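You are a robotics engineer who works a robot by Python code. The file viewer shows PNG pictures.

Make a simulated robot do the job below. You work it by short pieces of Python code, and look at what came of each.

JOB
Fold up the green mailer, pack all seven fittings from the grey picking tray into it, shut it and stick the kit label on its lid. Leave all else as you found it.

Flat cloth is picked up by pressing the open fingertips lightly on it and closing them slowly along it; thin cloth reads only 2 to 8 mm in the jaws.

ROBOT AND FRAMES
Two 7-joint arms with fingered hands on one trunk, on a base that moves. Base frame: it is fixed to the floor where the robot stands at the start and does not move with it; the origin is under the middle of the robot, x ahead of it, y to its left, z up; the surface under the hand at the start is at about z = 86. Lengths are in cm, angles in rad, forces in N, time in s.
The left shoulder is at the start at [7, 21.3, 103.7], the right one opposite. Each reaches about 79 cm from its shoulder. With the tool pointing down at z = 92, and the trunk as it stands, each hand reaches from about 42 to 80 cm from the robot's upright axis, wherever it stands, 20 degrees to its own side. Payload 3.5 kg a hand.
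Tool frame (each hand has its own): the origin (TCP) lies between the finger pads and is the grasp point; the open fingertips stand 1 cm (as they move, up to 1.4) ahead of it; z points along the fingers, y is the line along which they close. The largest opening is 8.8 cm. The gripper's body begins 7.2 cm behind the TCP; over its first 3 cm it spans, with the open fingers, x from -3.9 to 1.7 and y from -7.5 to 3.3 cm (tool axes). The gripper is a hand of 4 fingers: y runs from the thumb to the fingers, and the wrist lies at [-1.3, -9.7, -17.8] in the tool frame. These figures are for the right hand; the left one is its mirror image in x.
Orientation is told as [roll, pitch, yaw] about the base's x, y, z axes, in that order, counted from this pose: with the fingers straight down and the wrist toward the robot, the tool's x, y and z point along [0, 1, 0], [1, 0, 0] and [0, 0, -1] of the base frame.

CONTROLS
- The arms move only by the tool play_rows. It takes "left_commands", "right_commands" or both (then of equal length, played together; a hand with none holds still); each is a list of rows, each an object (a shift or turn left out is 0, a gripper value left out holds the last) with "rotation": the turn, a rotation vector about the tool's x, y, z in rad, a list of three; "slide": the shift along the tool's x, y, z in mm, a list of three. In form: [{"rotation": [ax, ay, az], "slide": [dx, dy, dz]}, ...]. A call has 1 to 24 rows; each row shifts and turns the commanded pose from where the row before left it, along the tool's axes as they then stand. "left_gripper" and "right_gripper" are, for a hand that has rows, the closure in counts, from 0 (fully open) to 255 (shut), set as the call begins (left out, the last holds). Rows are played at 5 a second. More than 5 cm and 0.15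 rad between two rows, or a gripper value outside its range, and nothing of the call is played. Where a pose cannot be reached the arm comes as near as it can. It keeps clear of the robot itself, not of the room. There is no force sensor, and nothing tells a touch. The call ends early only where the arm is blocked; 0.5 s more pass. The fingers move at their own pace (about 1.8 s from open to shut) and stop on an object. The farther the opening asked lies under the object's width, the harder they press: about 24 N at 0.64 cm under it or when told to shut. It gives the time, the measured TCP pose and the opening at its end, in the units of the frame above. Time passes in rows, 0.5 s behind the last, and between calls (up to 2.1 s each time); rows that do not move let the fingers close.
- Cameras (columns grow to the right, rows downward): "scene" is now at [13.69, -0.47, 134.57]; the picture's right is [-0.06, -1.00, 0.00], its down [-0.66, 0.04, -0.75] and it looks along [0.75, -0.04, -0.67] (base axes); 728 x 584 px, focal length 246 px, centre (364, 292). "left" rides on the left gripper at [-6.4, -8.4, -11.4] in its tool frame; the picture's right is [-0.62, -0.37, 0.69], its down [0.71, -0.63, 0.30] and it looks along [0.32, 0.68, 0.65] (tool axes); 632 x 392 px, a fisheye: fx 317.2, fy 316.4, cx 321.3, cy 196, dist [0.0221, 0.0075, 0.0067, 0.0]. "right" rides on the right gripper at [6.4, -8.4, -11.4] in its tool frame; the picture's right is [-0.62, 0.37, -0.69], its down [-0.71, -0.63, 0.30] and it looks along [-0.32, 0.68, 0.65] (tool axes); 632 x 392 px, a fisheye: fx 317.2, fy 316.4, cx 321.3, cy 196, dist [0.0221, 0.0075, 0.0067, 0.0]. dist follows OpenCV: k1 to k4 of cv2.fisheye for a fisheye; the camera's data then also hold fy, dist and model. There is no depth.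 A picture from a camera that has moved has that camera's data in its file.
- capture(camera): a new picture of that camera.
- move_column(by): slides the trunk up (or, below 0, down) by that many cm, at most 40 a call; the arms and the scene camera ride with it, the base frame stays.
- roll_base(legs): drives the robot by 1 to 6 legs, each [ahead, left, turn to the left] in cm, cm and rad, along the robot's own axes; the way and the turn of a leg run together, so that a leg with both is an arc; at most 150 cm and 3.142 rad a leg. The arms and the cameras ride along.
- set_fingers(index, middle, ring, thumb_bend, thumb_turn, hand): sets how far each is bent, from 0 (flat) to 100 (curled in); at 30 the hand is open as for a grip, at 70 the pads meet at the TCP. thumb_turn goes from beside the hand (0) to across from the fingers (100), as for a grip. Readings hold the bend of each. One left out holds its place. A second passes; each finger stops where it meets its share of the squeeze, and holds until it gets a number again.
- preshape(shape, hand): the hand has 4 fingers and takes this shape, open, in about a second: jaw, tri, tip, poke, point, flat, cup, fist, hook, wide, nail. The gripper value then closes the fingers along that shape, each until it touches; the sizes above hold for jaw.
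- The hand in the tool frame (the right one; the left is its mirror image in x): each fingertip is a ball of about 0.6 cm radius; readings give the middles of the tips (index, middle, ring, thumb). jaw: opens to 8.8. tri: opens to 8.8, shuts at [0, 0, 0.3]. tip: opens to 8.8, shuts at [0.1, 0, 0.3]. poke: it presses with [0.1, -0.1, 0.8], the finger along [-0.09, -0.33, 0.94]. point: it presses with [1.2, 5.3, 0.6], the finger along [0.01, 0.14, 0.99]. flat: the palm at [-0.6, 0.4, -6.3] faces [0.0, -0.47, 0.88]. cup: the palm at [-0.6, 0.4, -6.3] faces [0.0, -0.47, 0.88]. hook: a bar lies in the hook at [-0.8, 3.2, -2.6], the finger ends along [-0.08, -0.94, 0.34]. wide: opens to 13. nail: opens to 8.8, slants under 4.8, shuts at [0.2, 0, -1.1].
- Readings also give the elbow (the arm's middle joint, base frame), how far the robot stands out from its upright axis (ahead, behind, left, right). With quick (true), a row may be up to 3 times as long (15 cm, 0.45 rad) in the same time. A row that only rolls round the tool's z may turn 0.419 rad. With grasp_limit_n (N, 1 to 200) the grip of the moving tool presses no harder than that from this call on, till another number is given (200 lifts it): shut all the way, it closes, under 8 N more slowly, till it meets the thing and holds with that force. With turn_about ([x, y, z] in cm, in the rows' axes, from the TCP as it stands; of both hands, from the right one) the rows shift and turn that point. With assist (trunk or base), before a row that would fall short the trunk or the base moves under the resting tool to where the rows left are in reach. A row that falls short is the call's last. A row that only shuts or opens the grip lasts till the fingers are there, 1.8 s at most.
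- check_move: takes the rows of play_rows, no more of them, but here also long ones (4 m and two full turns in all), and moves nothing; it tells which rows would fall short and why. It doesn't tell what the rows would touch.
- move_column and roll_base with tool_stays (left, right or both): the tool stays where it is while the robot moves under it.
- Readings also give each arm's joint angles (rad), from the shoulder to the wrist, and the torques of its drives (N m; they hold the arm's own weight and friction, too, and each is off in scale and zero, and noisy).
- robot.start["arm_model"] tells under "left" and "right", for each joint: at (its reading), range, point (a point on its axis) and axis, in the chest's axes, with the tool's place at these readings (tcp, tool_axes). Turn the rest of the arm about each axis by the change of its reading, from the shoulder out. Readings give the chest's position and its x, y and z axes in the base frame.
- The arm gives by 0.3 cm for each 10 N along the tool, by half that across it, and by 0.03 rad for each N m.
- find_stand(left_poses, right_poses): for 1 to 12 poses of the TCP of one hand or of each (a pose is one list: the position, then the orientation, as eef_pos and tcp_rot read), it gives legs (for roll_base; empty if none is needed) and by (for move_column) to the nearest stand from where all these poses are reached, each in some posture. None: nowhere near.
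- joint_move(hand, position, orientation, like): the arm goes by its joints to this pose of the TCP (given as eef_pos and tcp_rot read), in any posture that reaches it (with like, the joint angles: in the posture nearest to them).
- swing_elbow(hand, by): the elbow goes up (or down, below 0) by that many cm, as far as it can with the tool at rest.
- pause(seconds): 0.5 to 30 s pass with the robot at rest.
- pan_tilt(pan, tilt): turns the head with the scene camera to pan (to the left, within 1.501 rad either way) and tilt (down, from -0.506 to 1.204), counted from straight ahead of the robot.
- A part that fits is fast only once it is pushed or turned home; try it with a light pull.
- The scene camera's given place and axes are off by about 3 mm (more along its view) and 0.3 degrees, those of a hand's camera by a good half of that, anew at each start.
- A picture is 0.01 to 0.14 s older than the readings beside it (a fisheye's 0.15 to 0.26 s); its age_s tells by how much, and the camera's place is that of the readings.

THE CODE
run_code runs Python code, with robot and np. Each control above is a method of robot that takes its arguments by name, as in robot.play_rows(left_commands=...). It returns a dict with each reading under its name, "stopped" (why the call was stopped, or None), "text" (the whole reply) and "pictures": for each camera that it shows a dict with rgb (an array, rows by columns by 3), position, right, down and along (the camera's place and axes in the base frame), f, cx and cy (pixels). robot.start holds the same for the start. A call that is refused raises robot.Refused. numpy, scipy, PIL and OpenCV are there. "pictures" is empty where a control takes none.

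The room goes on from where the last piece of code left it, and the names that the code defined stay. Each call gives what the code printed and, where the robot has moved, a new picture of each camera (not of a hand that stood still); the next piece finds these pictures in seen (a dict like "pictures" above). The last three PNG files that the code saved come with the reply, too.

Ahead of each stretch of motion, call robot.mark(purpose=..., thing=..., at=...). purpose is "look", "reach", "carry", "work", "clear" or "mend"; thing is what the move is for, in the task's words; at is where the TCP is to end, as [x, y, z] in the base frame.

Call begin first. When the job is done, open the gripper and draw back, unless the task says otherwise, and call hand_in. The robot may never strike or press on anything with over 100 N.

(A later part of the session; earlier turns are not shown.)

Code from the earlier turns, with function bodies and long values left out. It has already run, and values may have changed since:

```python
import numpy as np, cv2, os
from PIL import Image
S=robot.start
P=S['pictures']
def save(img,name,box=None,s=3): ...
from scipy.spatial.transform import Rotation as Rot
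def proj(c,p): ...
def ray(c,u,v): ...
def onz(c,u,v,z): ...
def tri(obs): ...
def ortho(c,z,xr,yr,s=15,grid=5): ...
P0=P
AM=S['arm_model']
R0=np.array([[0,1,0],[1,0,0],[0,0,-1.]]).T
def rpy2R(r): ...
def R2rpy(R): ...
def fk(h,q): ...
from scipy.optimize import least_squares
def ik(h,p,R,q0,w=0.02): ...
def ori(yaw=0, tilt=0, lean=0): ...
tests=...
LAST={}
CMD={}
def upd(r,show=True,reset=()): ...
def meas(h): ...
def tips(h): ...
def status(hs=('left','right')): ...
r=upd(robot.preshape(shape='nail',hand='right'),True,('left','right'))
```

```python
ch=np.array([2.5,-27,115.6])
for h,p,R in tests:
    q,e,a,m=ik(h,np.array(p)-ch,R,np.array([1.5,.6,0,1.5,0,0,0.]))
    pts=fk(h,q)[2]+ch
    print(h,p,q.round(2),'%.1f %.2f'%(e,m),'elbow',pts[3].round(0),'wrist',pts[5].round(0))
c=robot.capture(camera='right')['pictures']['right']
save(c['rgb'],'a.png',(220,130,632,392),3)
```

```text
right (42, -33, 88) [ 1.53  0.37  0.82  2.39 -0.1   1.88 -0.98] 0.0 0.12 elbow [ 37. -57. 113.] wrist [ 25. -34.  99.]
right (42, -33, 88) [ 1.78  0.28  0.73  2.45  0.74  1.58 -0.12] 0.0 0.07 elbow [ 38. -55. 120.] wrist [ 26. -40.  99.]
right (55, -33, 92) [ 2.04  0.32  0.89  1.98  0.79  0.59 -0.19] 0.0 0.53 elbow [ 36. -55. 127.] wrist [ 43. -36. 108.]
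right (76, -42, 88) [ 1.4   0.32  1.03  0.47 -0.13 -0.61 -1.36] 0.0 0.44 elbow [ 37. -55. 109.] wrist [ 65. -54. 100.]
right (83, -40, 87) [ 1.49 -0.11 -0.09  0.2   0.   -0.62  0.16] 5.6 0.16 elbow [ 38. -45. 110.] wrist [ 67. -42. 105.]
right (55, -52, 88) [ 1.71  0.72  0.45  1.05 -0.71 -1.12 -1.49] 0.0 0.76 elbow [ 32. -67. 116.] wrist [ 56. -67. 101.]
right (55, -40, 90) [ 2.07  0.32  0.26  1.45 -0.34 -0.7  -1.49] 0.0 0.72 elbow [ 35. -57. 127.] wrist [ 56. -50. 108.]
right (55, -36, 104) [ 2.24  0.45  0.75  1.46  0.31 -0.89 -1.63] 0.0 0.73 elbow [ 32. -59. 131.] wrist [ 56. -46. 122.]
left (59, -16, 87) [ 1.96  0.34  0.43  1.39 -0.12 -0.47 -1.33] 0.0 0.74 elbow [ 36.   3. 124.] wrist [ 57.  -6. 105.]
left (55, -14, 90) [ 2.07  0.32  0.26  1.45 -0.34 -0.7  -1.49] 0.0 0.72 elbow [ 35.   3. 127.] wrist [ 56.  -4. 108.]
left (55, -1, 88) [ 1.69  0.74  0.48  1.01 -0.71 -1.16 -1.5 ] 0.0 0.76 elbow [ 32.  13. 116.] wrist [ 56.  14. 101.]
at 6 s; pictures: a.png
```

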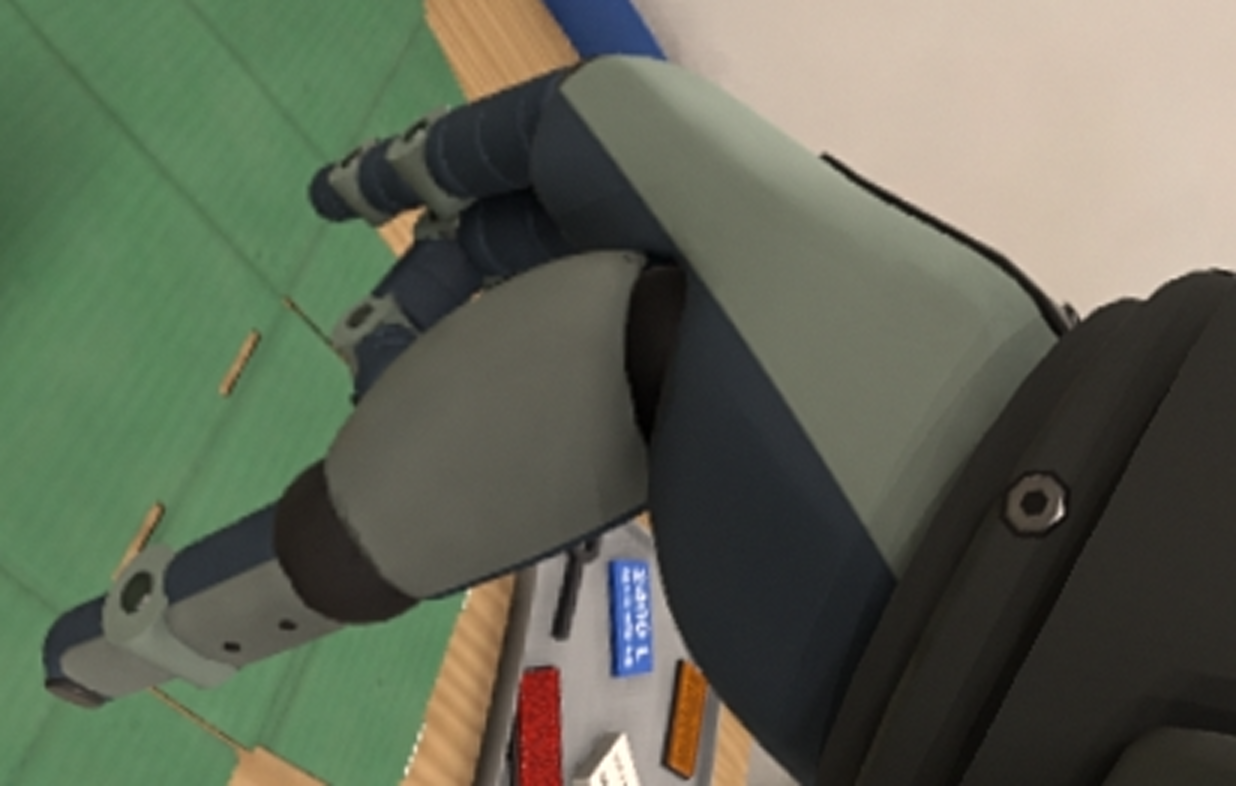

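```python
def chest(): return np.array(LAST['chest position'])+[.3,0,0],np.array(LAST['chest axes']).T
def ikw(h,p,R,q0=None,ch=None):
    c,A=chest() if ch is None else (np.array(ch),np.eye(3))
    if q0 is None: q0=np.array([1.7,.5,.5,1.5,0,0,0.])
    q,e,a,m=ik(h,A.T@(np.array(p,float)-c),A.T@R,np.array(q0))
    return q,e,m,fk(h,q)[2]@A.T+c
def jmove(h,p,R,q=None):
    if q is None: q=ikw(h,p,R)[0]
    r=robot.joint_move(hand=h,position=[float(x) for x in p],orientation=[float(x) for x in R2rpy(R)],like=[float(x) for x in q])
    upd(r,False);CMD[h]=(np.array(p,float),R);return r
robot.mark(purpose='reach',thing='green mailer',at=[57,-19,91])
r=upd(robot.roll_base(legs=[[-2.5,-20,0]]),False,('left','right'))
print(LAST['robot x, y, heading'],LAST['chest position'])
for h,p,R in [('left',(57,-19,91),ori(-80,0)),('right',(39,-34,93),ori(0,15))]:
    q,e,m,pts=ikw(h,p,R);print(q.round(2),e,m,pts[3].round(0))
    if e<.3: jmove(h,p,R,q)
status()
```

```text
[-2.12, -27.71, -0.008] [-1.74, -27.52, 115.67]
[ 1.95  0.27  0.51  1.21 -0.09 -0.72 -1.4 ] 2.7669013407309373e-05 0.6745544632438996 [ 33.   0. 124.]
[ 2.3  -0.25  0.83  2.45  1.23  0.64  1.08] 0.0063997595161732765 0.05849836559211408 [ 28. -39. 133.]
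left [ 57.04 -18.92  90.99] [0.001, 0.002, -1.394] err [ 0.04  0.08 -0.01] [ 0.002 -0.001  0.002] w 8.79 jaw [30.0, 30.0, 30.0, 30.0, 97.0]
   tips [[57.35, -23.84, 90.79], [58.79, -23.68, 90.7], [60.2, -23.53, 90.96], [56.17, -13.94, 90.89]] q [1.957, 0.26, 0.49, 1.208, -0.117, -0.714, -1.375] el [32.56, 0.14, 124.02]
right [ 39.08 -34.02  93.  ] [0.0, -0.264, 0.003] err [ 0.08 -0.02  0.  ] [ 0.    -0.002  0.003] w 8.58 nail [31.0, 93.0, 95.0, 30.0, 97.0]
   tips [[43.66, -33.99, 94.03], [37.74, -34.86, 96.71], [37.34, -36.16, 97.46], [34.27, -33.95, 91.65]] q [2.309, -0.251, 0.824, 2.454, 1.22, 0.644, 1.079] el [27.11, -39.25, 132.84]
at 14 s; pictures: scene, right, left
```

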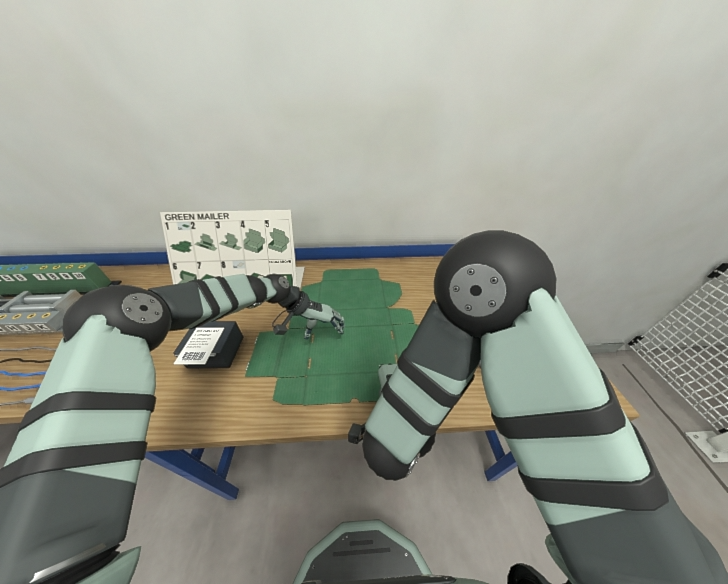

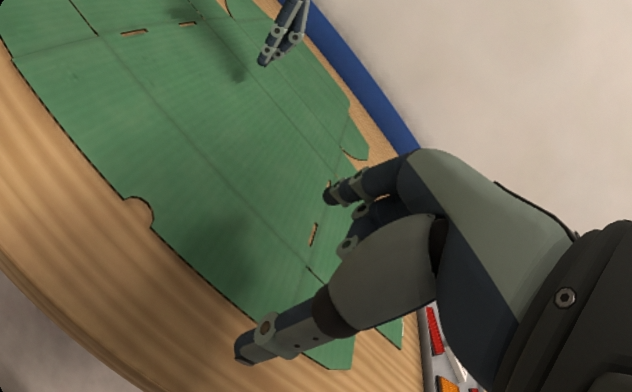

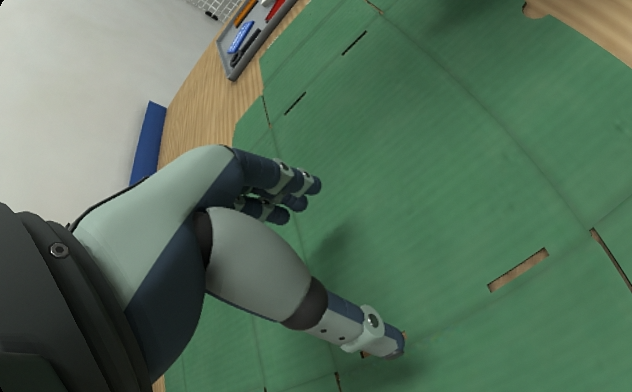

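```python
P1=dict(seen)
def orth2(cams,z,xr,yr,s=25,name='a.png',grid=2):
    Image.fromarray(np.hstack([ortho(c,z,xr,yr,s,grid) for c in cams])).save(name)
orth2([P1['left'],P1['right'],P0['right']],86,(36,66),(-30,-10),28,'a.png')
orth2([P1['left'],P1['right'],P0['right']],86,(36,66),(-46,-26),28,'b.png')
def mk(c,pts,col=(255,0,0),s=1,im=None):
    im=cv2.resize(c['rgb'],None,fx=s,fy=s,interpolation=cv2.INTER_CUBIC) if im is None else im
    for u,v in proj(c,np.atleast_2d(pts)): cv2.drawMarker(im,(int((u+.5)*s),int((v+.5)*s)),col,cv2.MARKER_CROSS,9,1)
    return im
im=mk(P1['right'],np.r_[tips('left'),tips('right')],s=3);Image.fromarray(im[:, 500:1400]).save('c.png')
```

```text
at 14 s; pictures: a.png, b.png, c.png
```

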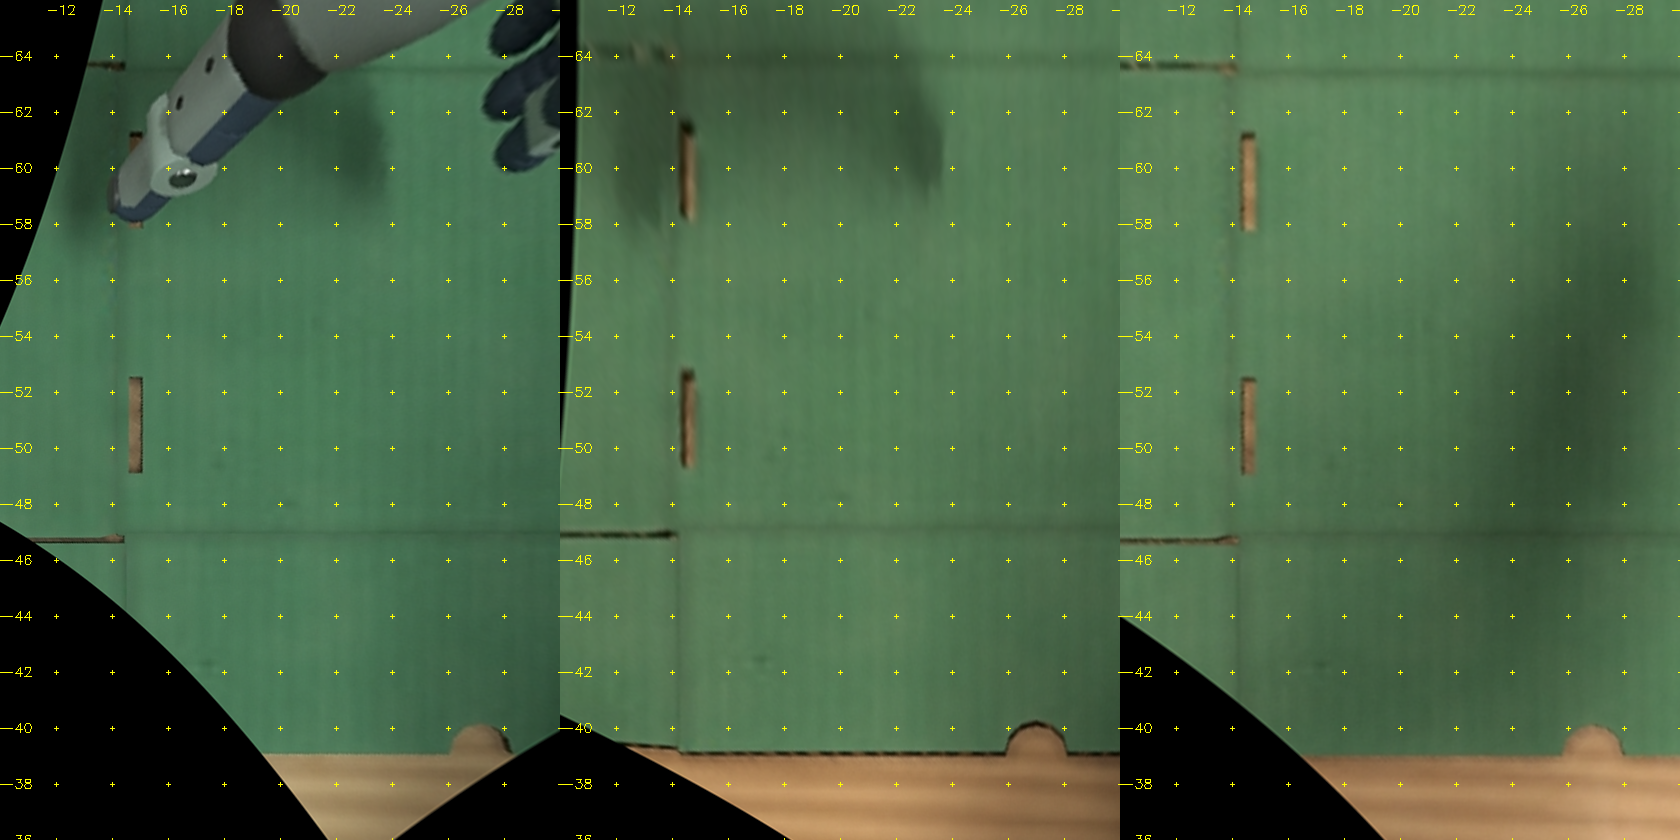

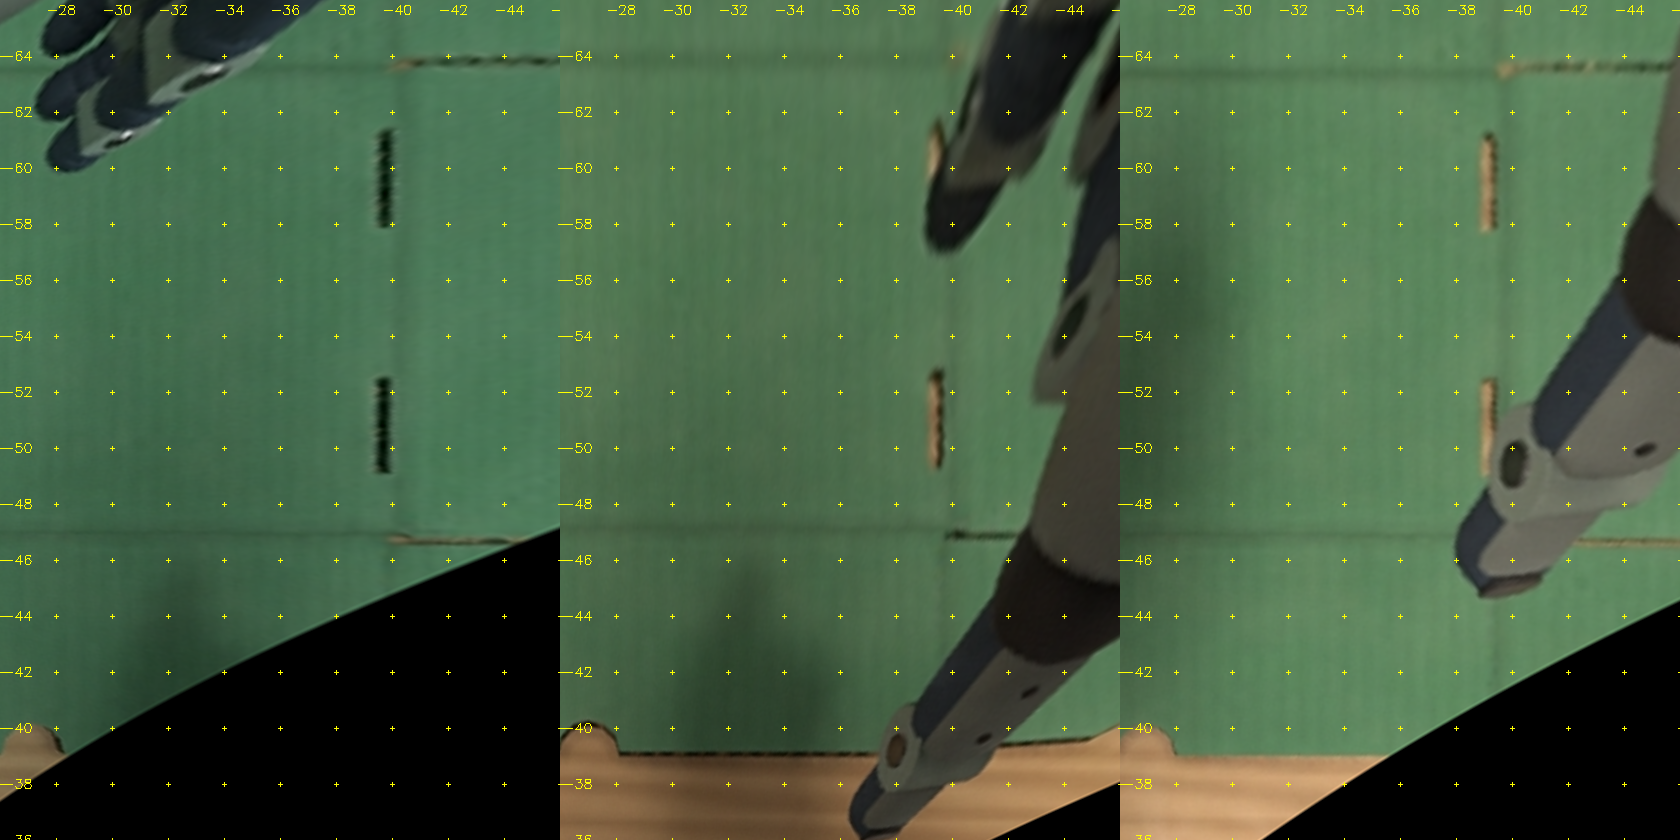

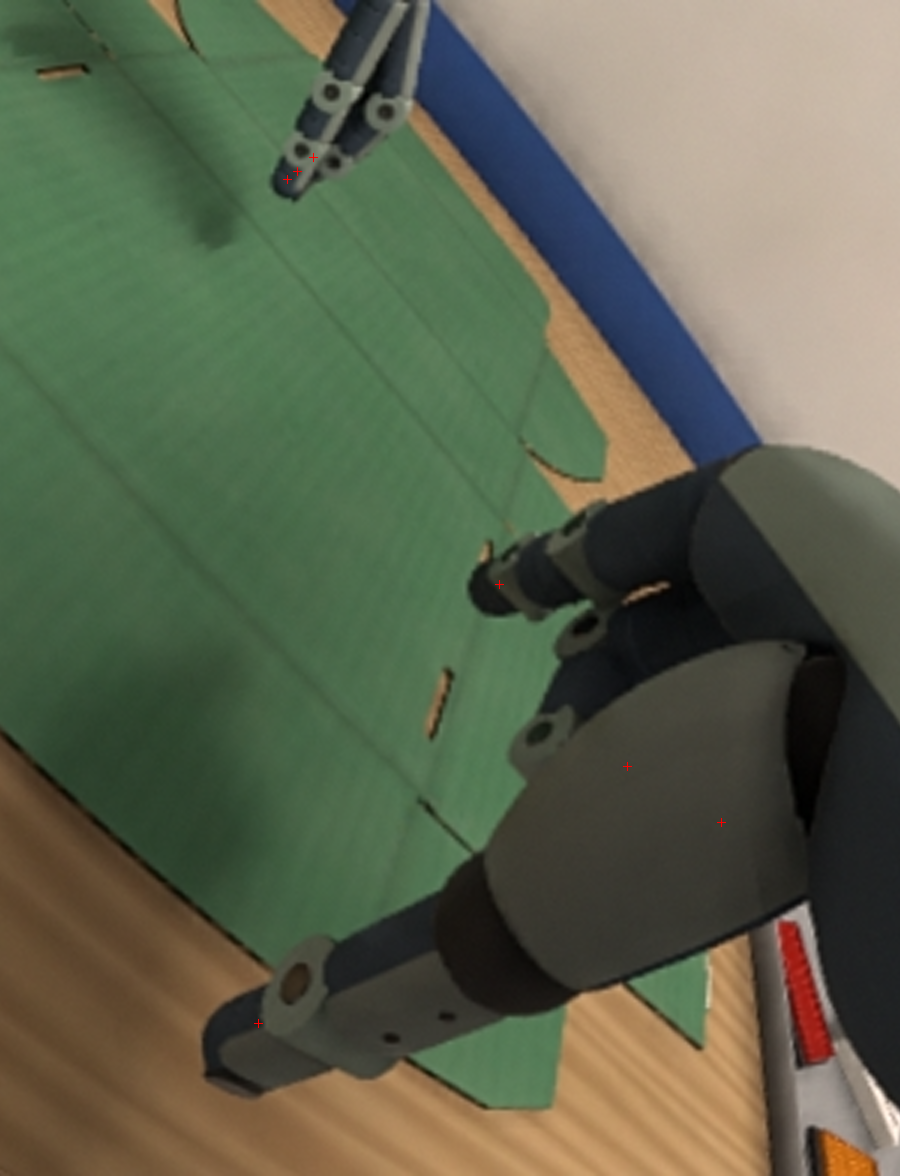

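```python
def slotc(c,x,y,z=86.0):
    s=40;im=ortho(c,z,(x-2.6,x+2.6),(y-1,y+1),s,0).astype(float)
    bg=np.median(im.reshape(-1,3),0)
    d=(im[...,1]-im[...,0]);w=np.clip(1-d/(bg[1]-bg[0]),0,1);w[w<.4]=0
    n,lab=cv2.connectedComponents((w>0).astype(np.uint8));k=np.argmax(np.bincount(lab.ravel())[1:])+1
    rr,cc=np.nonzero(lab==k)
    xs=x+2.6-(rr+.5)/s;ys=y+1-(cc+.5)/s
    p=np.array([(np.percentile(xs,2)+np.percentile(xs,98))/2,(np.percentile(ys,5)+np.percentile(ys,95))/2,z]);return proj(c,p),p,np.ptp(xs),np.ptp(ys)
views={'R0':P0['right'],'L0':P0['left'],'R1':P1['right'],'L1':P1['left'],'S0':P0['scene'],'S1':P1['scene']}
SL=[(50.8,-14.6),(59.6,-14.6),(50.8,-39.4),(59.6,-39.4)]
use={'R0':[0,1,3],'L0':[1],'R1':[0,1,2],'L1':[0,2,3],'S0':[0,1,2,3],'S1':[0,1]}
OBS=[]
for k,ids in use.items():
    for i in ids:
        uv,p,a,b=slotc(views[k],*SL[i]);print(k,i,p.round(2),round(a,2),round(b,2));OBS.append((k,i,uv))
def adj(c,d):
    M=np.array([c['right'],c['down'],c['along']]).T;M2=M@Rot.from_rotvec(d[3:]).as_matrix()
    o=dict(c);o['position']=c['position']+M@d[:3];o['right'],o['down'],o['along']=M2.T;return o
keys=list(views)
def res(x):
    cx,cy,z,yaw,a,b=x[:6];D={'R':x[6:12],'L':x[12:18],'S':x[18:24]};out=[]
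    for k,i,uv in OBS:
        lx,ly=[(-a,b),(a,b),(-a,-b),(a,-b)][i]
        p=[cx+lx-yaw*ly,cy+ly+yaw*lx,z];j=keys.index(k)
        out+=list((proj(adj(views[k],D[k[0]]+x[24+6*j:30+6*j]),p)-uv)/.3)
    sg=np.array([.1,.1,.1,.002,.002,.002]);sn=np.array([.04,.04,.04,.001,.001,.001])
    return np.r_[out,D['R']/sg,D['L']/sg,D['S']/sg/2,x[24:]/np.tile(sn,len(keys))]
sol=least_squares(res,np.r_[55.1,-27,86.2,0,4.35,12.3,np.zeros(18+6*len(keys))])
print(sol.x[:6].round(3),np.sqrt(np.diag(np.linalg.inv(sol.jac.T@sol.jac)))[:6].round(3),sol.cost);print(sol.x[6:24].reshape(3,6).round(4))
```

```text
R0 0 [ 50.76 -14.59  86.  ] 3.58 0.65
R0 1 [ 59.5  -14.58  86.  ] 3.62 0.7
R0 3 [ 59.42 -39.16  86.  ] 3.55 0.75
L0 1 [ 59.56 -14.6   86.  ] 3.48 0.7
R1 0 [ 51.05 -14.58  86.  ] 3.65 0.68
R1 1 [ 59.99 -14.52  86.  ] 3.88 0.88
R1 2 [ 51.02 -39.4   86.  ] 3.72 0.75
L1 0 [ 50.81 -14.85  86.  ] 3.45 0.52
L1 2 [ 50.76 -39.66  86.  ] 3.3 0.58
L1 3 [ 59.61 -39.72  86.  ] 3.3 0.6
S0 0 [ 50.69 -14.9   86.  ] 3.42 0.95
S0 1 [ 59.39 -14.89  86.  ] 3.57 0.97
S0 2 [ 50.65 -39.41  86.  ] 3.33 0.92
S0 3 [ 59.31 -39.38  86.  ] 3.05 0.9
S1 0 [ 50.78 -14.7   86.  ] 3.47 0.98
S1 1 [ 59.61 -14.68  86.  ] 3.15 1.0
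[ 5.4988e+01 -2.6934e+01  8.6211e+01 -1.0000e-03  4.3460e+00  1.2223e+01] [0.079 0.08  0.097 0.002 0.018 0.042] 6.307784912173044
[[-0.0115 -0.0087 -0.0255 -0.0006  0.0001 -0.0009]
 [ 0.0826  0.0005 -0.0946  0.0002  0.0021 -0.0012]
 [-0.0819 -0.0199  0.0371  0.0002 -0.0003 -0.0014]]
at 14 s; pictures: none, as the robot has not moved
```

```python
CAL={'right':sol.x[6:12].copy(),'left':sol.x[12:18].copy(),'scene':sol.x[18:24].copy()}
def cal(pics): return {k:adj(c,CAL[k]) for k,c in pics.items()}
def jac(h,q):
    t,R,pts,ax=fk(h,q);return np.r_[np.cross(ax,t-pts).T,20*ax.T],t,R,pts
def newton(h,p,R,q,n=8):
    for _ in range(n):
        J,t,Rr,pts=jac(h,q);e=np.r_[p-t,20*Rot.from_matrix(R@Rr.T).as_rotvec()]
        if np.abs(e).max()<1e-3:break
        dq=J.T@np.linalg.solve(J@J.T+.05*np.eye(6),e);q=q+dq*min(1,.5/np.abs(dq).max())
    return q,np.abs(e).max()
def sweep(h,p,R,ch=None):
    c,A=chest() if ch is None else (np.array(ch,float),np.eye(3))
    pl,Rl=A.T@(np.array(p,float)-c),A.T@R
    lim=np.array(AM[h]['range']);q0=ik(h,pl,Rl,np.array([1.7,.5,.5,1.5,0,0,0.]))[0];out=[]
    for sg in (1,-1):
        q=q0.copy();pv=None;L=[]
        for i in range(30):
            q,e=newton(h,pl,Rl,q)
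            if e>.05:break
            J,t,_,pts=jac(h,q);m=np.minimum(q-lim[:,0],lim[:,1]-q)
            if m.min()<-.3:break
            L.append((q.copy(),m.min(),int(m.argmin())+1,pts[3]@A.T+c))
            v=np.linalg.svd(J)[2][-1]
            v=v*sg*np.sign(v[2]) if pv is None else v*np.sign(v@pv)
            pv=v;q=q+.25*v
        out=L[::-1]+out if sg<0 else L[1:]
    return out
for p,R in [((39,-34,93),ori(0,15)),((41,-31,87),ori(0,20)),((48,-31,93),ori(0,10))]:
    print(p)
    for q,m,j,el in sweep('right',p,R): print('  ',q.round(2),round(m,2),j,el.round(0))
```

```text
(39, -34, 93)
   [ 2.62 -0.59  0.63  2.46  0.69  0.62  1.11] -0.19 2 [ 19. -31. 135.]
   [ 2.52 -0.47  0.69  2.46  0.87  0.63  1.1 ] -0.07 2 [ 22. -34. 135.]
   [ 2.41 -0.35  0.75  2.45  1.05  0.63  1.09] 0.05 2 [ 25. -37. 134.]
   [ 2.3  -0.25  0.83  2.45  1.23  0.64  1.08] 0.06 4 [ 28. -39. 133.]
   [ 2.18 -0.15  0.92  2.45  1.41  0.65  1.07] 0.05 5 [ 30. -42. 131.]
   [ 2.06 -0.07  1.01  2.45  1.59  0.66  1.07] -0.12 5 [ 32. -44. 128.]
   [1.94 0.   1.12 2.44 1.77 0.67 1.07] -0.3 5 [ 33. -46. 125.]
(41, -31, 87)
   [ 2.18 -0.65  0.58  2.23  1.14  0.69  1.31] -0.25 2 [ 25. -29. 126.]
   [ 2.07 -0.52  0.65  2.22  1.3   0.72  1.27] -0.12 2 [ 28. -32. 126.]
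   [ 1.97 -0.4   0.73  2.2   1.47  0.77  1.23] -0.0 2 [ 31. -35. 124.]
   [ 1.86 -0.3   0.82  2.19  1.64  0.82  1.21] -0.17 5 [ 32. -38. 122.]
(48, -31, 93)
   [ 2.56 -0.57  0.33  2.07  0.25  0.35  0.7 ] -0.17 2 [ 21. -32. 134.]
   [ 2.5  -0.44  0.43  2.07  0.41  0.36  0.63] -0.03 2 [ 23. -35. 135.]
   [ 2.43 -0.3   0.53  2.06  0.56  0.39  0.56] 0.1 2 [ 25. -38. 135.]
   [ 2.35 -0.18  0.64  2.05  0.71  0.42  0.49] 0.22 2 [ 27. -42. 134.]
   [ 2.26 -0.07  0.75  2.04  0.86  0.46  0.42] 0.33 2 [ 29. -45. 133.]
   [2.16 0.03 0.87 2.03 1.01 0.51 0.36] 0.43 2 [ 31. -47. 131.]
   [2.05 0.12 1.   2.02 1.15 0.56 0.3 ] 0.32 5 [ 32. -50. 128.]
   [1.94 0.18 1.14 2.   1.29 0.62 0.25] 0.18 5 [ 33. -52. 125.]
   [1.82 0.23 1.29 1.98 1.42 0.68 0.21] 0.04 5 [ 34. -53. 122.]
   [1.69 0.26 1.44 1.96 1.56 0.74 0.17] -0.09 5 [ 34. -54. 119.]
   [1.57 0.27 1.59 1.94 1.69 0.81 0.14] -0.22 5 [ 35. -54. 116.]
at 14 s; pictures: none, as the robot has not moved
```

```python
rng=np.random.default_rng(0)
def sols(h,p,R,ch=None,n=60):
    c,A=chest() if ch is None else (np.array(ch,float),np.eye(3))
    pl,Rl=A.T@(np.array(p,float)-c),A.T@R
    lim=np.array(AM[h]['range']);out=[]
    for i in range(n):
        q=lim[:,0]+(lim[:,1]-lim[:,0])*rng.uniform(.15,.85,7)
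        q,e=newton(h,pl,Rl,q,25);q=(q+np.pi)%(2*np.pi)-np.pi
        m=np.minimum(q-lim[:,0],lim[:,1]-q)
        if e<.05 and m.min()>0: out.append((q,m.min(),int(m.argmin())+1,fk(h,q)[2][3]@A.T+c))
    return sorted(out,key=lambda o:o[0][0])
for p,R in [((41,-31,87),ori(0,20)),((41,-31,87),ori(25,15)),((54,-31,91),ori(10,10))]:
    print(p)
    for q,m,j,el in sols('right',p,R,n=120)[::2]: print('  ',q.round(2),round(m,2),j,el.round(0))
```

```text
(41, -31, 87)
   [ 0.55  0.38  2.18  2.23  1.01  1.76 -1.14] 0.25 6 [ 22. -58.  92.]
   [ 0.61  0.43  2.09  2.24  0.86  1.74 -1.18] 0.26 6 [ 23. -59.  94.]
   [ 0.77  0.51  1.86  2.25  0.54  1.72 -1.29] 0.26 4 [ 25. -61.  97.]
   [ 0.82  0.53  1.79  2.26  0.45  1.72 -1.32] 0.26 4 [ 25. -61.  98.]
   [ 0.99  0.55  1.55  2.26  0.12  1.71 -1.43] 0.25 4 [ 28. -62. 101.]
   [ 1.03  0.55  1.49  2.26  0.05  1.71 -1.45] 0.25 4 [ 28. -62. 102.]
   [ 1.14  0.53  1.34  2.26 -0.15  1.71 -1.52] 0.25 4 [ 29. -61. 104.]
   [ 1.17  0.53  1.29  2.26 -0.22  1.71 -1.54] 0.25 4 [ 30. -61. 104.]
   [ 1.29  0.48  1.12  2.26 -0.46  1.72 -1.62] 0.26 4 [ 31. -60. 107.]
   [ 1.33  0.46  1.06  2.25 -0.55  1.72 -1.65] 0.26 4 [ 32. -59. 108.]
   [ 1.4   0.4   0.95  2.25 -0.71  1.73 -1.71] 0.27 4 [ 33. -58. 109.]
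   [ 1.47  0.34  0.83  2.24 -0.9   1.75 -1.76] 0.26 6 [ 34. -56. 111.]
   [ 1.53  0.26  0.72  2.23 -1.09  1.77 -1.82] 0.24 6 [ 34. -54. 112.]
   [ 1.59  0.17  0.62  2.22 -1.26  1.79 -1.87] 0.21 5 [ 35. -52. 114.]
   [ 1.64  0.07  0.52  2.2  -1.44  1.82 -1.91] 0.02 5 [ 35. -49. 115.]
(41, -31, 87)
   [ 0.43  0.46  2.51  2.27  1.12  1.22 -1.52] 0.05 3 [ 19. -60.  92.]
   [ 0.52  0.53  2.39  2.27  1.1   1.19 -1.42] 0.17 3 [ 20. -62.  94.]
   [ 0.96  0.68  1.88  2.28  0.94  1.12 -1.09] 0.23 4 [ 26. -65. 102.]
   [ 1.17  0.69  1.64  2.28  0.86  1.1  -0.98] 0.23 4 [ 28. -65. 106.]
   [ 1.27  0.68  1.53  2.28  0.82  1.09 -0.92] 0.23 4 [ 29. -65. 108.]
   [ 1.37  0.66  1.42  2.29  0.78  1.08 -0.87] 0.23 4 [ 30. -65. 110.]
   [ 1.5   0.63  1.26  2.29  0.71  1.06 -0.79] 0.23 4 [ 31. -64. 113.]
   [ 1.56  0.61  1.2   2.29  0.69  1.06 -0.76] 0.22 4 [ 31. -63. 114.]
   [ 1.66  0.56  1.08  2.29  0.63  1.04 -0.7 ] 0.22 4 [ 32. -62. 117.]
   [ 1.72  0.52  1.    2.29  0.59  1.04 -0.65] 0.22 4 [ 32. -61. 118.]
   [ 1.87  0.4   0.82  2.29  0.48  1.02 -0.54] 0.22 4 [ 33. -58. 122.]
   [ 1.9   0.36  0.78  2.29  0.46  1.02 -0.51] 0.22 4 [ 33. -57. 123.]
   [ 1.97  0.28  0.69  2.3   0.39  1.01 -0.45] 0.22 4 [ 33. -55. 125.]
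   [ 2.01  0.23  0.64  2.3   0.35  1.   -0.41] 0.22 4 [ 33. -54. 126.]
   [ 2.05  0.18  0.6   2.3   0.31  1.   -0.37] 0.22 4 [ 33. -52. 127.]
   [ 2.11  0.07  0.51  2.3   0.24  1.   -0.3 ] 0.21 4 [ 32. -49. 129.]
   [ 2.19 -0.1   0.4   2.3   0.12  0.99 -0.18] 0.21 4 [ 31. -45. 130.]
   [ 2.26 -0.32  0.26  2.3  -0.03  0.99 -0.04] 0.08 2 [ 29. -39. 131.]
(54, -31, 91)
   [ 0.52  0.01  2.51  1.82 -0.65  1.48  2.98] 0.02 7 [ 22. -47.  91.]
   [ 0.57 -0.14  2.51  1.72 -1.31  1.41  2.3 ] 0.05 3 [ 23. -43.  92.]
   [ 0.98  0.3   2.33  1.7   1.41  1.15 -1.03] 0.06 5 [ 30. -55. 101.]
   [ 1.04  0.34  2.23  1.71  1.38  1.1  -0.97] 0.09 5 [ 31. -56. 103.]
   [ 1.09  0.36  2.15  1.71  1.35  1.05 -0.92] 0.11 5 [ 31. -57. 104.]
   [ 1.14  0.38  2.09  1.72  1.33  1.02 -0.88] 0.13 5 [ 32. -57. 105.]
   [ 1.18  0.39  2.03  1.72  1.31  0.99 -0.84] 0.16 5 [ 32. -58. 106.]
   [ 1.33  0.43  1.81  1.74  1.23  0.89 -0.73] 0.24 5 [ 33. -58. 110.]
   [ 1.41  0.43  1.71  1.75  1.18  0.85 -0.68] 0.28 5 [ 33. -58. 111.]
   [ 1.51  0.43  1.57  1.76  1.12  0.79 -0.61] 0.34 5 [ 33. -58. 114.]
   [ 1.58  0.42  1.48  1.77  1.08  0.75 -0.56] 0.39 5 [ 33. -58. 116.]
   [ 1.74  0.38  1.26  1.78  0.97  0.67 -0.45] 0.5 5 [ 34. -57. 119.]
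   [ 1.85  0.32  1.1   1.8   0.87  0.61 -0.36] 0.59 5 [ 33. -56. 122.]
   [ 1.91  0.29  1.01  1.8   0.82  0.58 -0.31] 0.64 5 [ 33. -55. 124.]
   [ 2.15  0.04  0.63  1.83  0.53  0.45 -0.06] 0.44 2 [ 31. -48. 130.]
   [ 2.19 -0.03  0.55  1.83  0.46  0.43  0.  ] 0.37 2 [ 31. -46. 131.]
   [ 2.23 -0.1   0.47  1.84  0.39  0.41  0.06] 0.3 2 [ 30. -44. 132.]
   [ 2.26 -0.16  0.41  1.84  0.32  0.4   0.11] 0.24 2 [ 29. -43. 132.]
   [ 2.3  -0.27  0.31  1.85  0.22  0.39  0.2 ] 0.13 2 [ 28. -40. 132.]
   [ 2.32 -0.33  0.25  1.85  0.16  0.38  0.24] 0.07 2 [ 28. -39. 132.]
at 14 s; pictures: none, as the robot has not moved
```

```python
from scipy.spatial.transform import Slerp
from scipy.interpolate import PchipInterpolator
def torows(start,poses):
    p,R=start;rows=[]
    for p2,R2 in poses:
        p2=np.asarray(p2,float)
        rows.append({'slide':[float(x) for x in (R.T@(p2-p)*10)],'rotation':[float(x) for x in Rot.from_matrix(R.T@R2).as_rotvec()]});p,R=p2,R2
    return rows
def spl(start,wps,v=3.0,w=.12,n=None,ease=True):
    # smooth path through waypoints [(p,R)], at most v cm and w rad a row
    W=[start]+[(np.array(p,float),R) for p,R in wps]
    d=[max(np.linalg.norm(b[0]-a[0])/v,Rot.from_matrix(a[1].T@b[1]).magnitude()/w,1e-3) for a,b in zip(W,W[1:])]
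    T=np.r_[0,np.cumsum(d)]
    if n is None: n=max(1,int(np.ceil(T[-1]*(1.2 if ease else 1)-1e-6)))
    u=np.arange(1,n+1)/n
    if ease and n>2: u=u-.2*np.sin(2*np.pi*u)/(2*np.pi)
    t=np.clip(u*T[-1],0,T[-1])
    Pp=PchipInterpolator(T,np.array([x[0] for x in W]))(t)
    Rr=Slerp(T,Rot.from_matrix([x[1] for x in W]))(t).as_matrix()
    return list(zip(Pp,Rr))
def play(left=None,right=None,lg=None,rg=None,check=False,show=True,**kw):
    Ps={h:list(x) for h,x in (('left',left),('right',right)) if x is not None}
    n=max(len(x) for x in Ps.values())
    for h in Ps: Ps[h]+= [Ps[h][-1] if Ps[h] else CMD[h]]*(n-len(Ps[h]))
    k=int(np.ceil(n/24));sz=int(np.ceil(n/k));cur=dict(CMD)
    for i in range(0,n,sz):
        a={h+'_commands':torows(cur[h],Ps[h][i:i+sz]) for h in Ps}
        if check:
            print(robot.check_move(**a)['text']);return
        if i==0:
            if lg is not None: a['left_gripper']=int(lg)
            if rg is not None: a['right_gripper']=int(rg)
        r=upd(robot.play_rows(**a,**kw),False)
        for h in Ps: cur[h]=CMD[h]=(np.array(Ps[h][i:i+sz][-1][0],float),Ps[h][i:i+sz][-1][1])
        txt=[l for l in r['text'].split('\n') if not any(l.startswith(s) for s in ('left_','right_','clock','trunk','robot x','stands','chest','head'))]
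        if txt: print(txt)
        if r.get('stopped'):
            for h in Ps: CMD[h]=meas(h)
            break
    if show: status(tuple(Ps))
    return r
L=spl(CMD['left'],[((57,-20.3,87.6),ori(-80,0))],n=5)+spl((np.array([57,-20.3,87.6]),ori(-80,0)),[((57,-20.3,86.75),ori(-80,0))],n=3,ease=False)
Rr=spl(CMD['right'],[((39.5,-30.5,88.5),ori(18,15))],n=8)
play(L,Rr,check=True)
robot.mark(purpose='reach',thing='green mailer',at=[39.5,-30.5,88.5])
r=play(L,Rr,rg=150)
print(LAST['right_fingertips'],LAST['left_fingertips'],LAST['left_joint torques'])
```

```text
every row is in reach
left fingertips at the last pose, as now bent (base frame): [[57.4, -25.2, 86.5], [58.7, -25.1, 86.4], [60.1, -24.8, 86.7], [56.1, -15.4, 86.6]]
right fingertips at the last pose, as now bent (base frame): [[43.9, -29.1, 89.6], [38.5, -31.7, 92.2], [38.4, -33.1, 92.9], [34.9, -32.0, 87.1]]
["left joints allow a turn about the tool's z of: [0.524, -2.443]", "right joints allow a turn about the tool's z of: [0.0, 0.0]"]
left [ 56.96 -20.48  87.17] [0.005, -0.012, -1.398] err [-0.04 -0.18  0.42] [-0.011 -0.007 -0.002] w 8.67 jaw [30.0, 31.0, 30.0, 30.0, 97.0]
   tips [[57.25, -25.41, 87.04], [58.73, -25.14, 86.88], [60.1, -25.1, 87.22], [56.11, -15.5, 87.0]] q [1.852, 0.223, 0.497, 1.148, -0.148, -0.663, -1.388] el [33.37, -0.84, 121.36]
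right [ 39.23 -30.58  88.5 ] [-0.001, -0.261, 0.314] err [-0.27 -0.08  0.  ] [-0.001  0.    -0.   ] w 3.66 nail [62.0, 93.0, 95.0, 41.0, 100.0]
   tips [[41.14, -29.91, 90.01], [38.22, -31.79, 92.21], [38.15, -33.17, 92.78], [36.67, -31.38, 88.87]] q [2.117, -0.089, 0.723, 2.351, 0.906, 0.97, 0.433] el [31.08, -44.38, 128.73]
[[0.05, 2.35, -0.94], [-0.84, -0.33, -3.93], [-2.13, -0.66, -4.6], [0.03, -2.5, -1.05]] [[-0.56, 4.9, 0.19], [0.94, 4.89, 0.35], [2.3, 5.09, 0.02], [0.02, -5.05, 0.11]] [17.0, -0.62, 3.18, -3.8, -0.04, 0.19, -0.1]
at 16 s; pictures: scene, right, left
```

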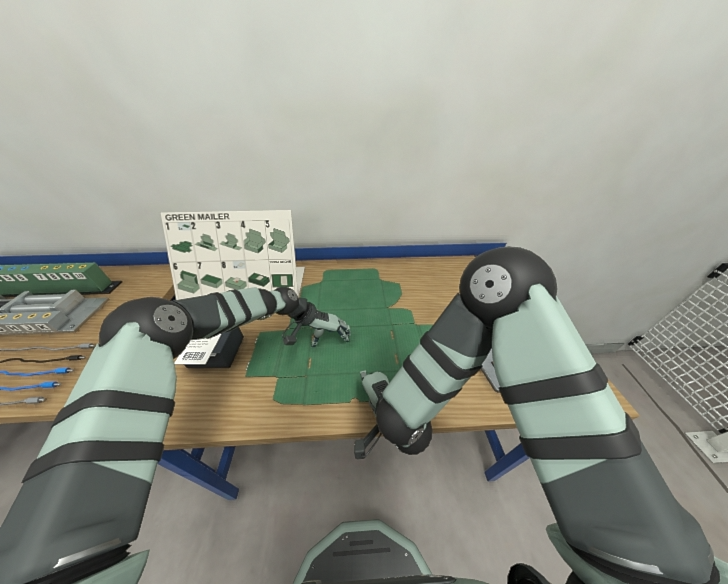

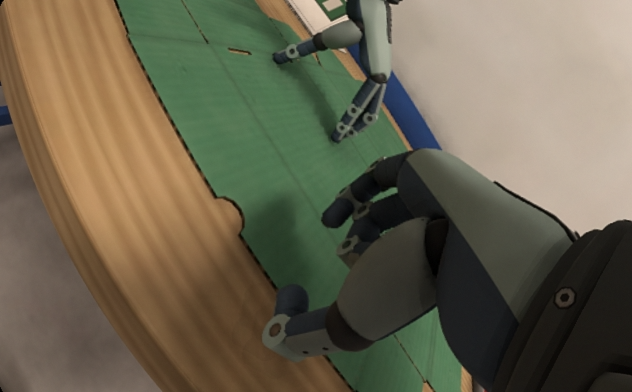

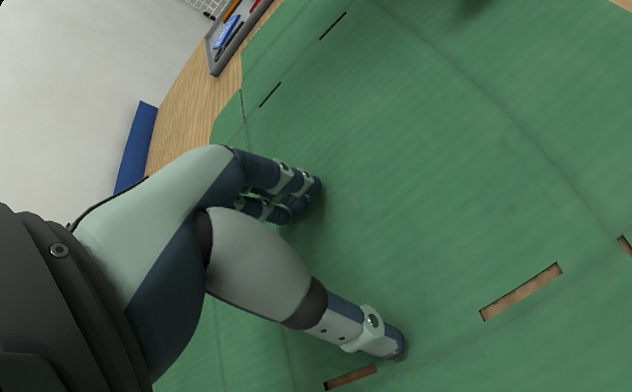

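```python
P2=cal(seen)
c=P2['right'];im=mk(c,tips('right'),s=6);Image.fromarray(im[140*6:392*6,220*6:460*6]).save('a.png')
print(LAST['chest position'],LAST['chest axes'],LAST['robot x, y, heading'])
orth2([P2['left'],P2['right']],86.2,(34,66),(-42,-10),24,'b.png')
```

```text
[-1.67, -27.42, 115.61] [[1.0, -0.0011, -0.0025], [0.0011, 1.0, -0.0009], [0.0025, 0.0009, 1.0]] [-2.13, -27.7, -0.008]
at 16 s; pictures: a.png, b.png
```

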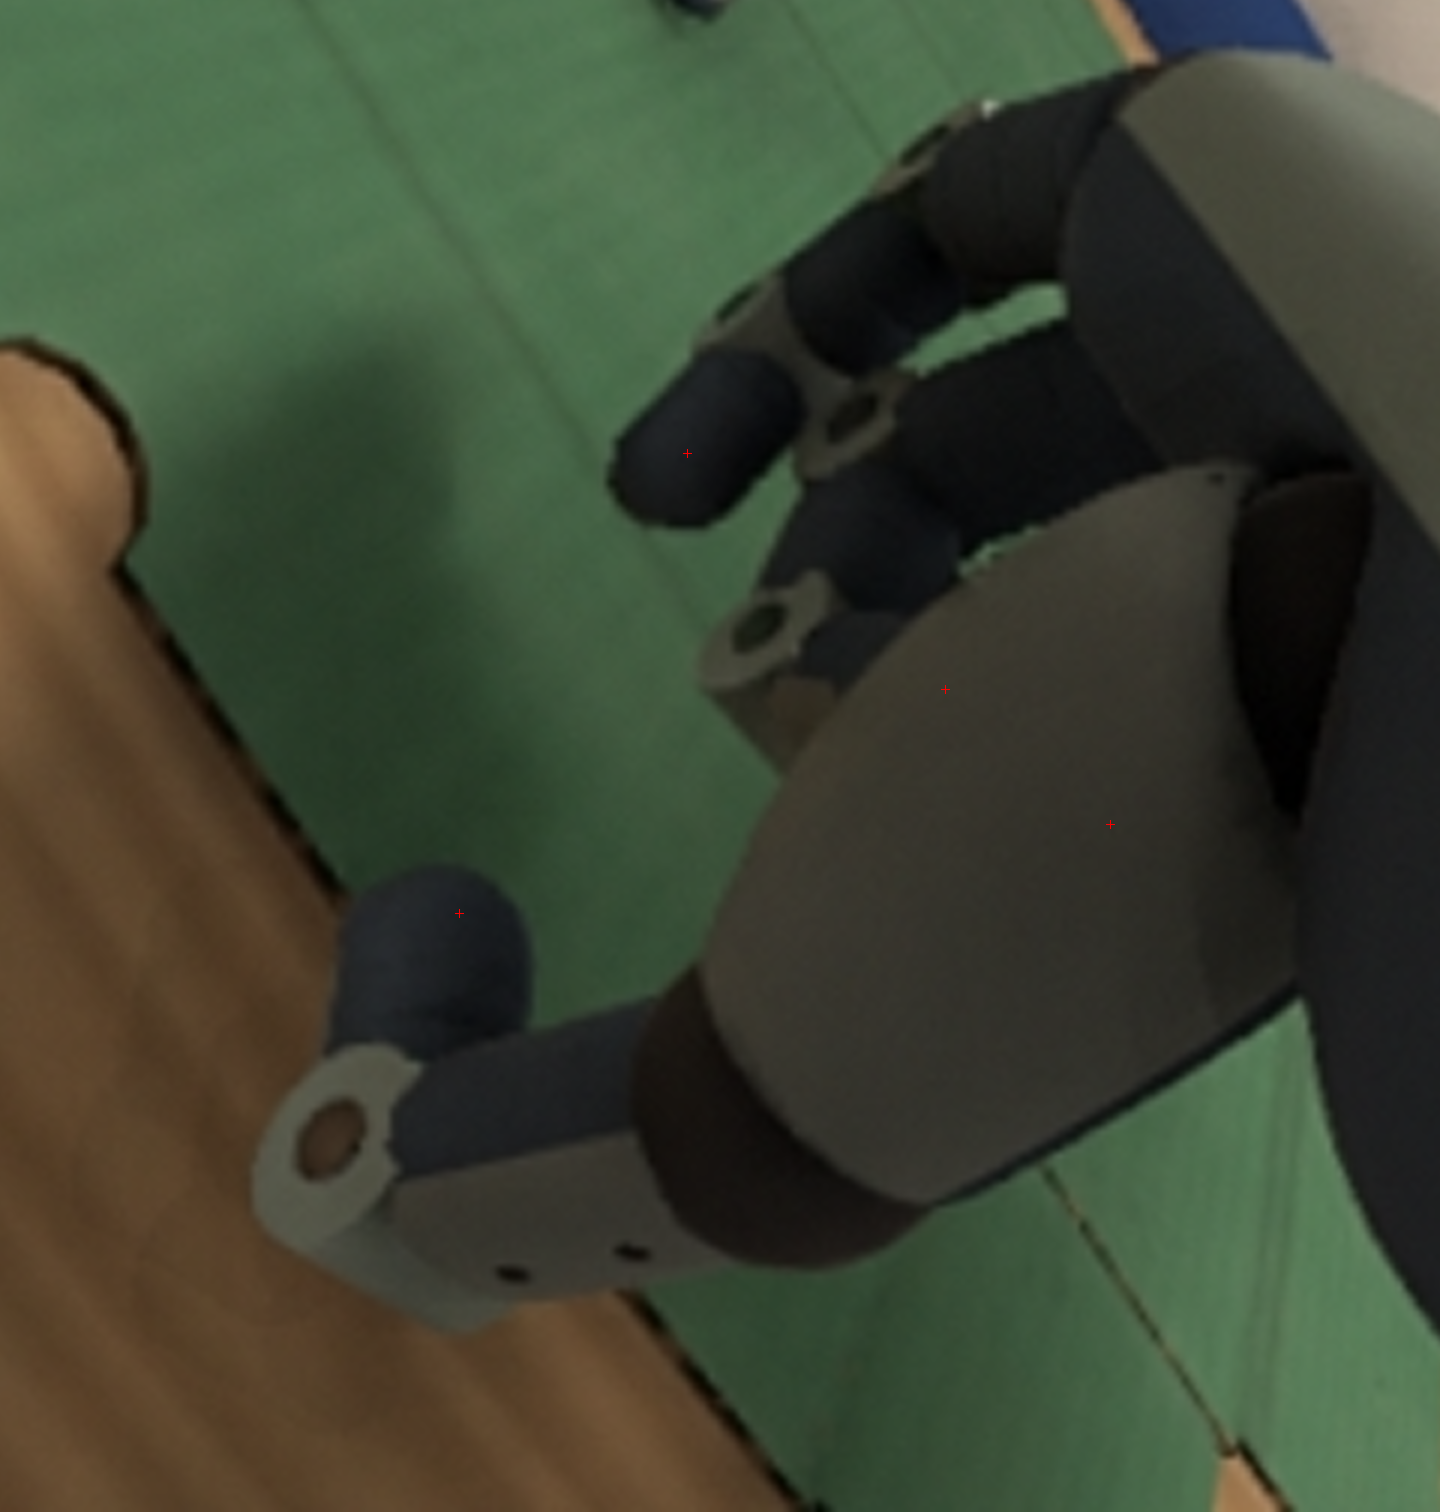

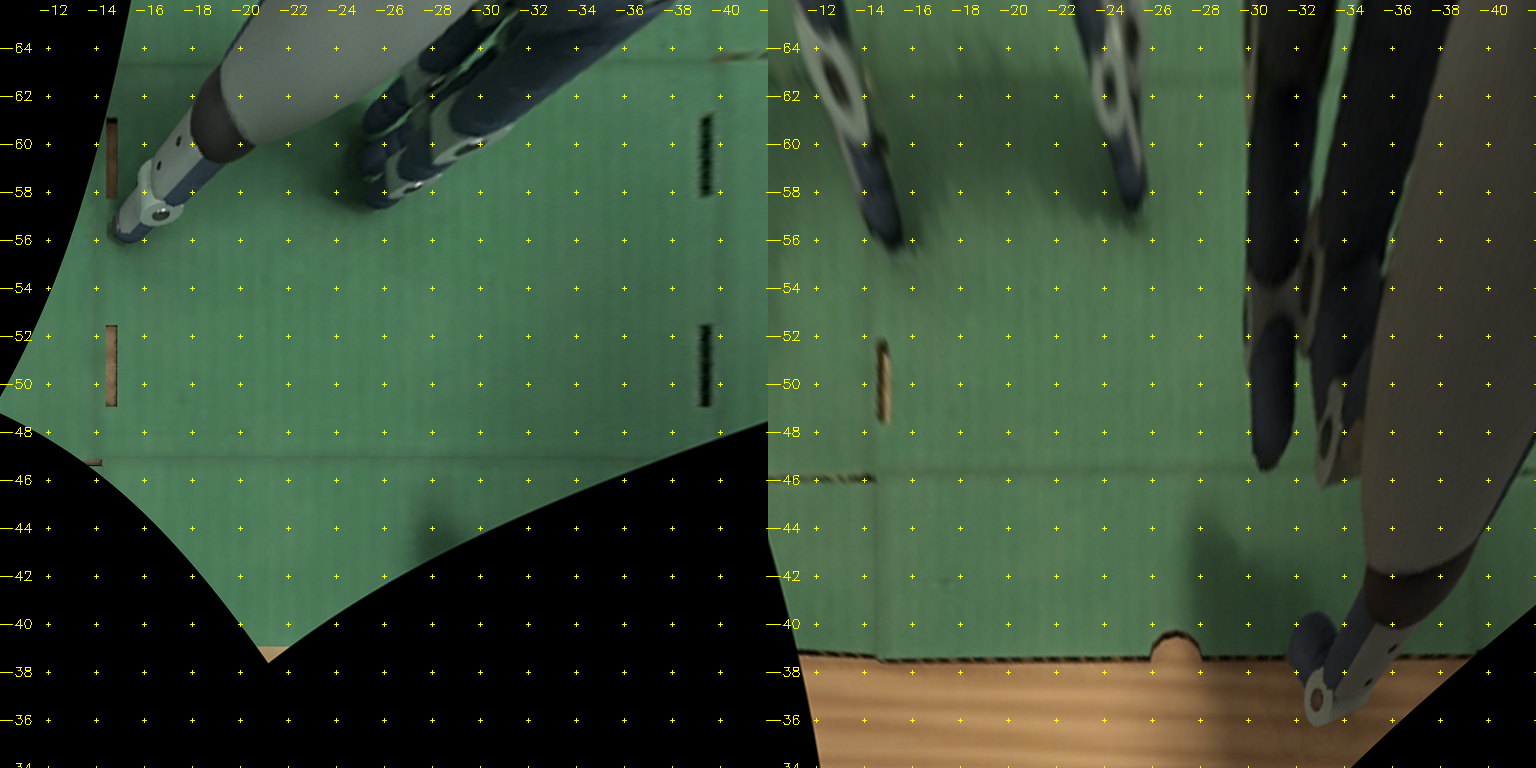

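```python
def cap(*ks):
    o={}
    for k in ks or ('scene','left','right'):
        r=robot.capture(camera=k);o[k]=adj(r['pictures'][k],CAL[k]);LAST.update({a:b for a,b in r.items() if a!='pictures'})
    return o
P2=cap();status()
c=P2['right'];p,R=meas('right')
def intool(c,h,u,v,x):
    p,R=meas(h);o=R.T@(c['position']-p);d=R.T@ray(c,u,v);return o+d*(x-o[0])/d[0]
for x in (.5,.65,.8): print('IP',intool(c,'right',274.5,329,x).round(2),'open',intool(c,'right',(295+500)/3-.5,982/3-.5,x).round(2))
print('knuckle',intool(c,'right',220+255/6,140+1200/6,.5).round(2),'index DIP',intool(c,'right',220+735/6,140+305/6,.65).round(2),'PIP',intool(c,'right',220+925/6,140+147/6,.7).round(2))
orth2([P2['left'],P2['right']],86.2,(34,66),(-42,-10),24,'b.png')
```

```text
left [ 56.96 -20.48  87.17] [0.005, -0.012, -1.398] err [-0.04 -0.18  0.42] [-0.011 -0.007 -0.002] w 8.67 jaw [30.0, 31.0, 30.0, 30.0, 97.0]
   tips [[57.25, -25.41, 87.04], [58.73, -25.14, 86.88], [60.1, -25.1, 87.22], [56.11, -15.5, 87.0]] q [1.852, 0.223, 0.497, 1.148, -0.148, -0.663, -1.388] el [33.37, -0.84, 121.36]
right [ 39.23 -30.58  88.5 ] [-0.001, -0.261, 0.314] err [-0.27 -0.08  0.  ] [-0.001  0.    -0.   ] w 3.66 nail [62.0, 93.0, 95.0, 41.0, 100.0]
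   tips [[41.14, -29.91, 90.01], [38.22, -31.79, 92.21], [38.15, -33.17, 92.78], [36.67, -31.38, 88.87]] q [2.117, -0.089, 0.723, 2.351, 0.906, 0.97, 0.433] el [31.08, -44.38, 128.73]
IP [ 0.5  -4.66 -1.69] open [ 0.5  -4.58 -0.97]
IP [ 0.65 -4.76 -1.94] open [ 0.65 -4.67 -1.23]
IP [ 0.8  -4.85 -2.18] open [ 0.8  -4.77 -1.5 ]
knuckle [ 0.5  -5.17 -1.31] index DIP [ 0.65  3.35 -1.57] PIP [ 0.7   4.63 -3.26]
at 16 s; pictures: b.png
```

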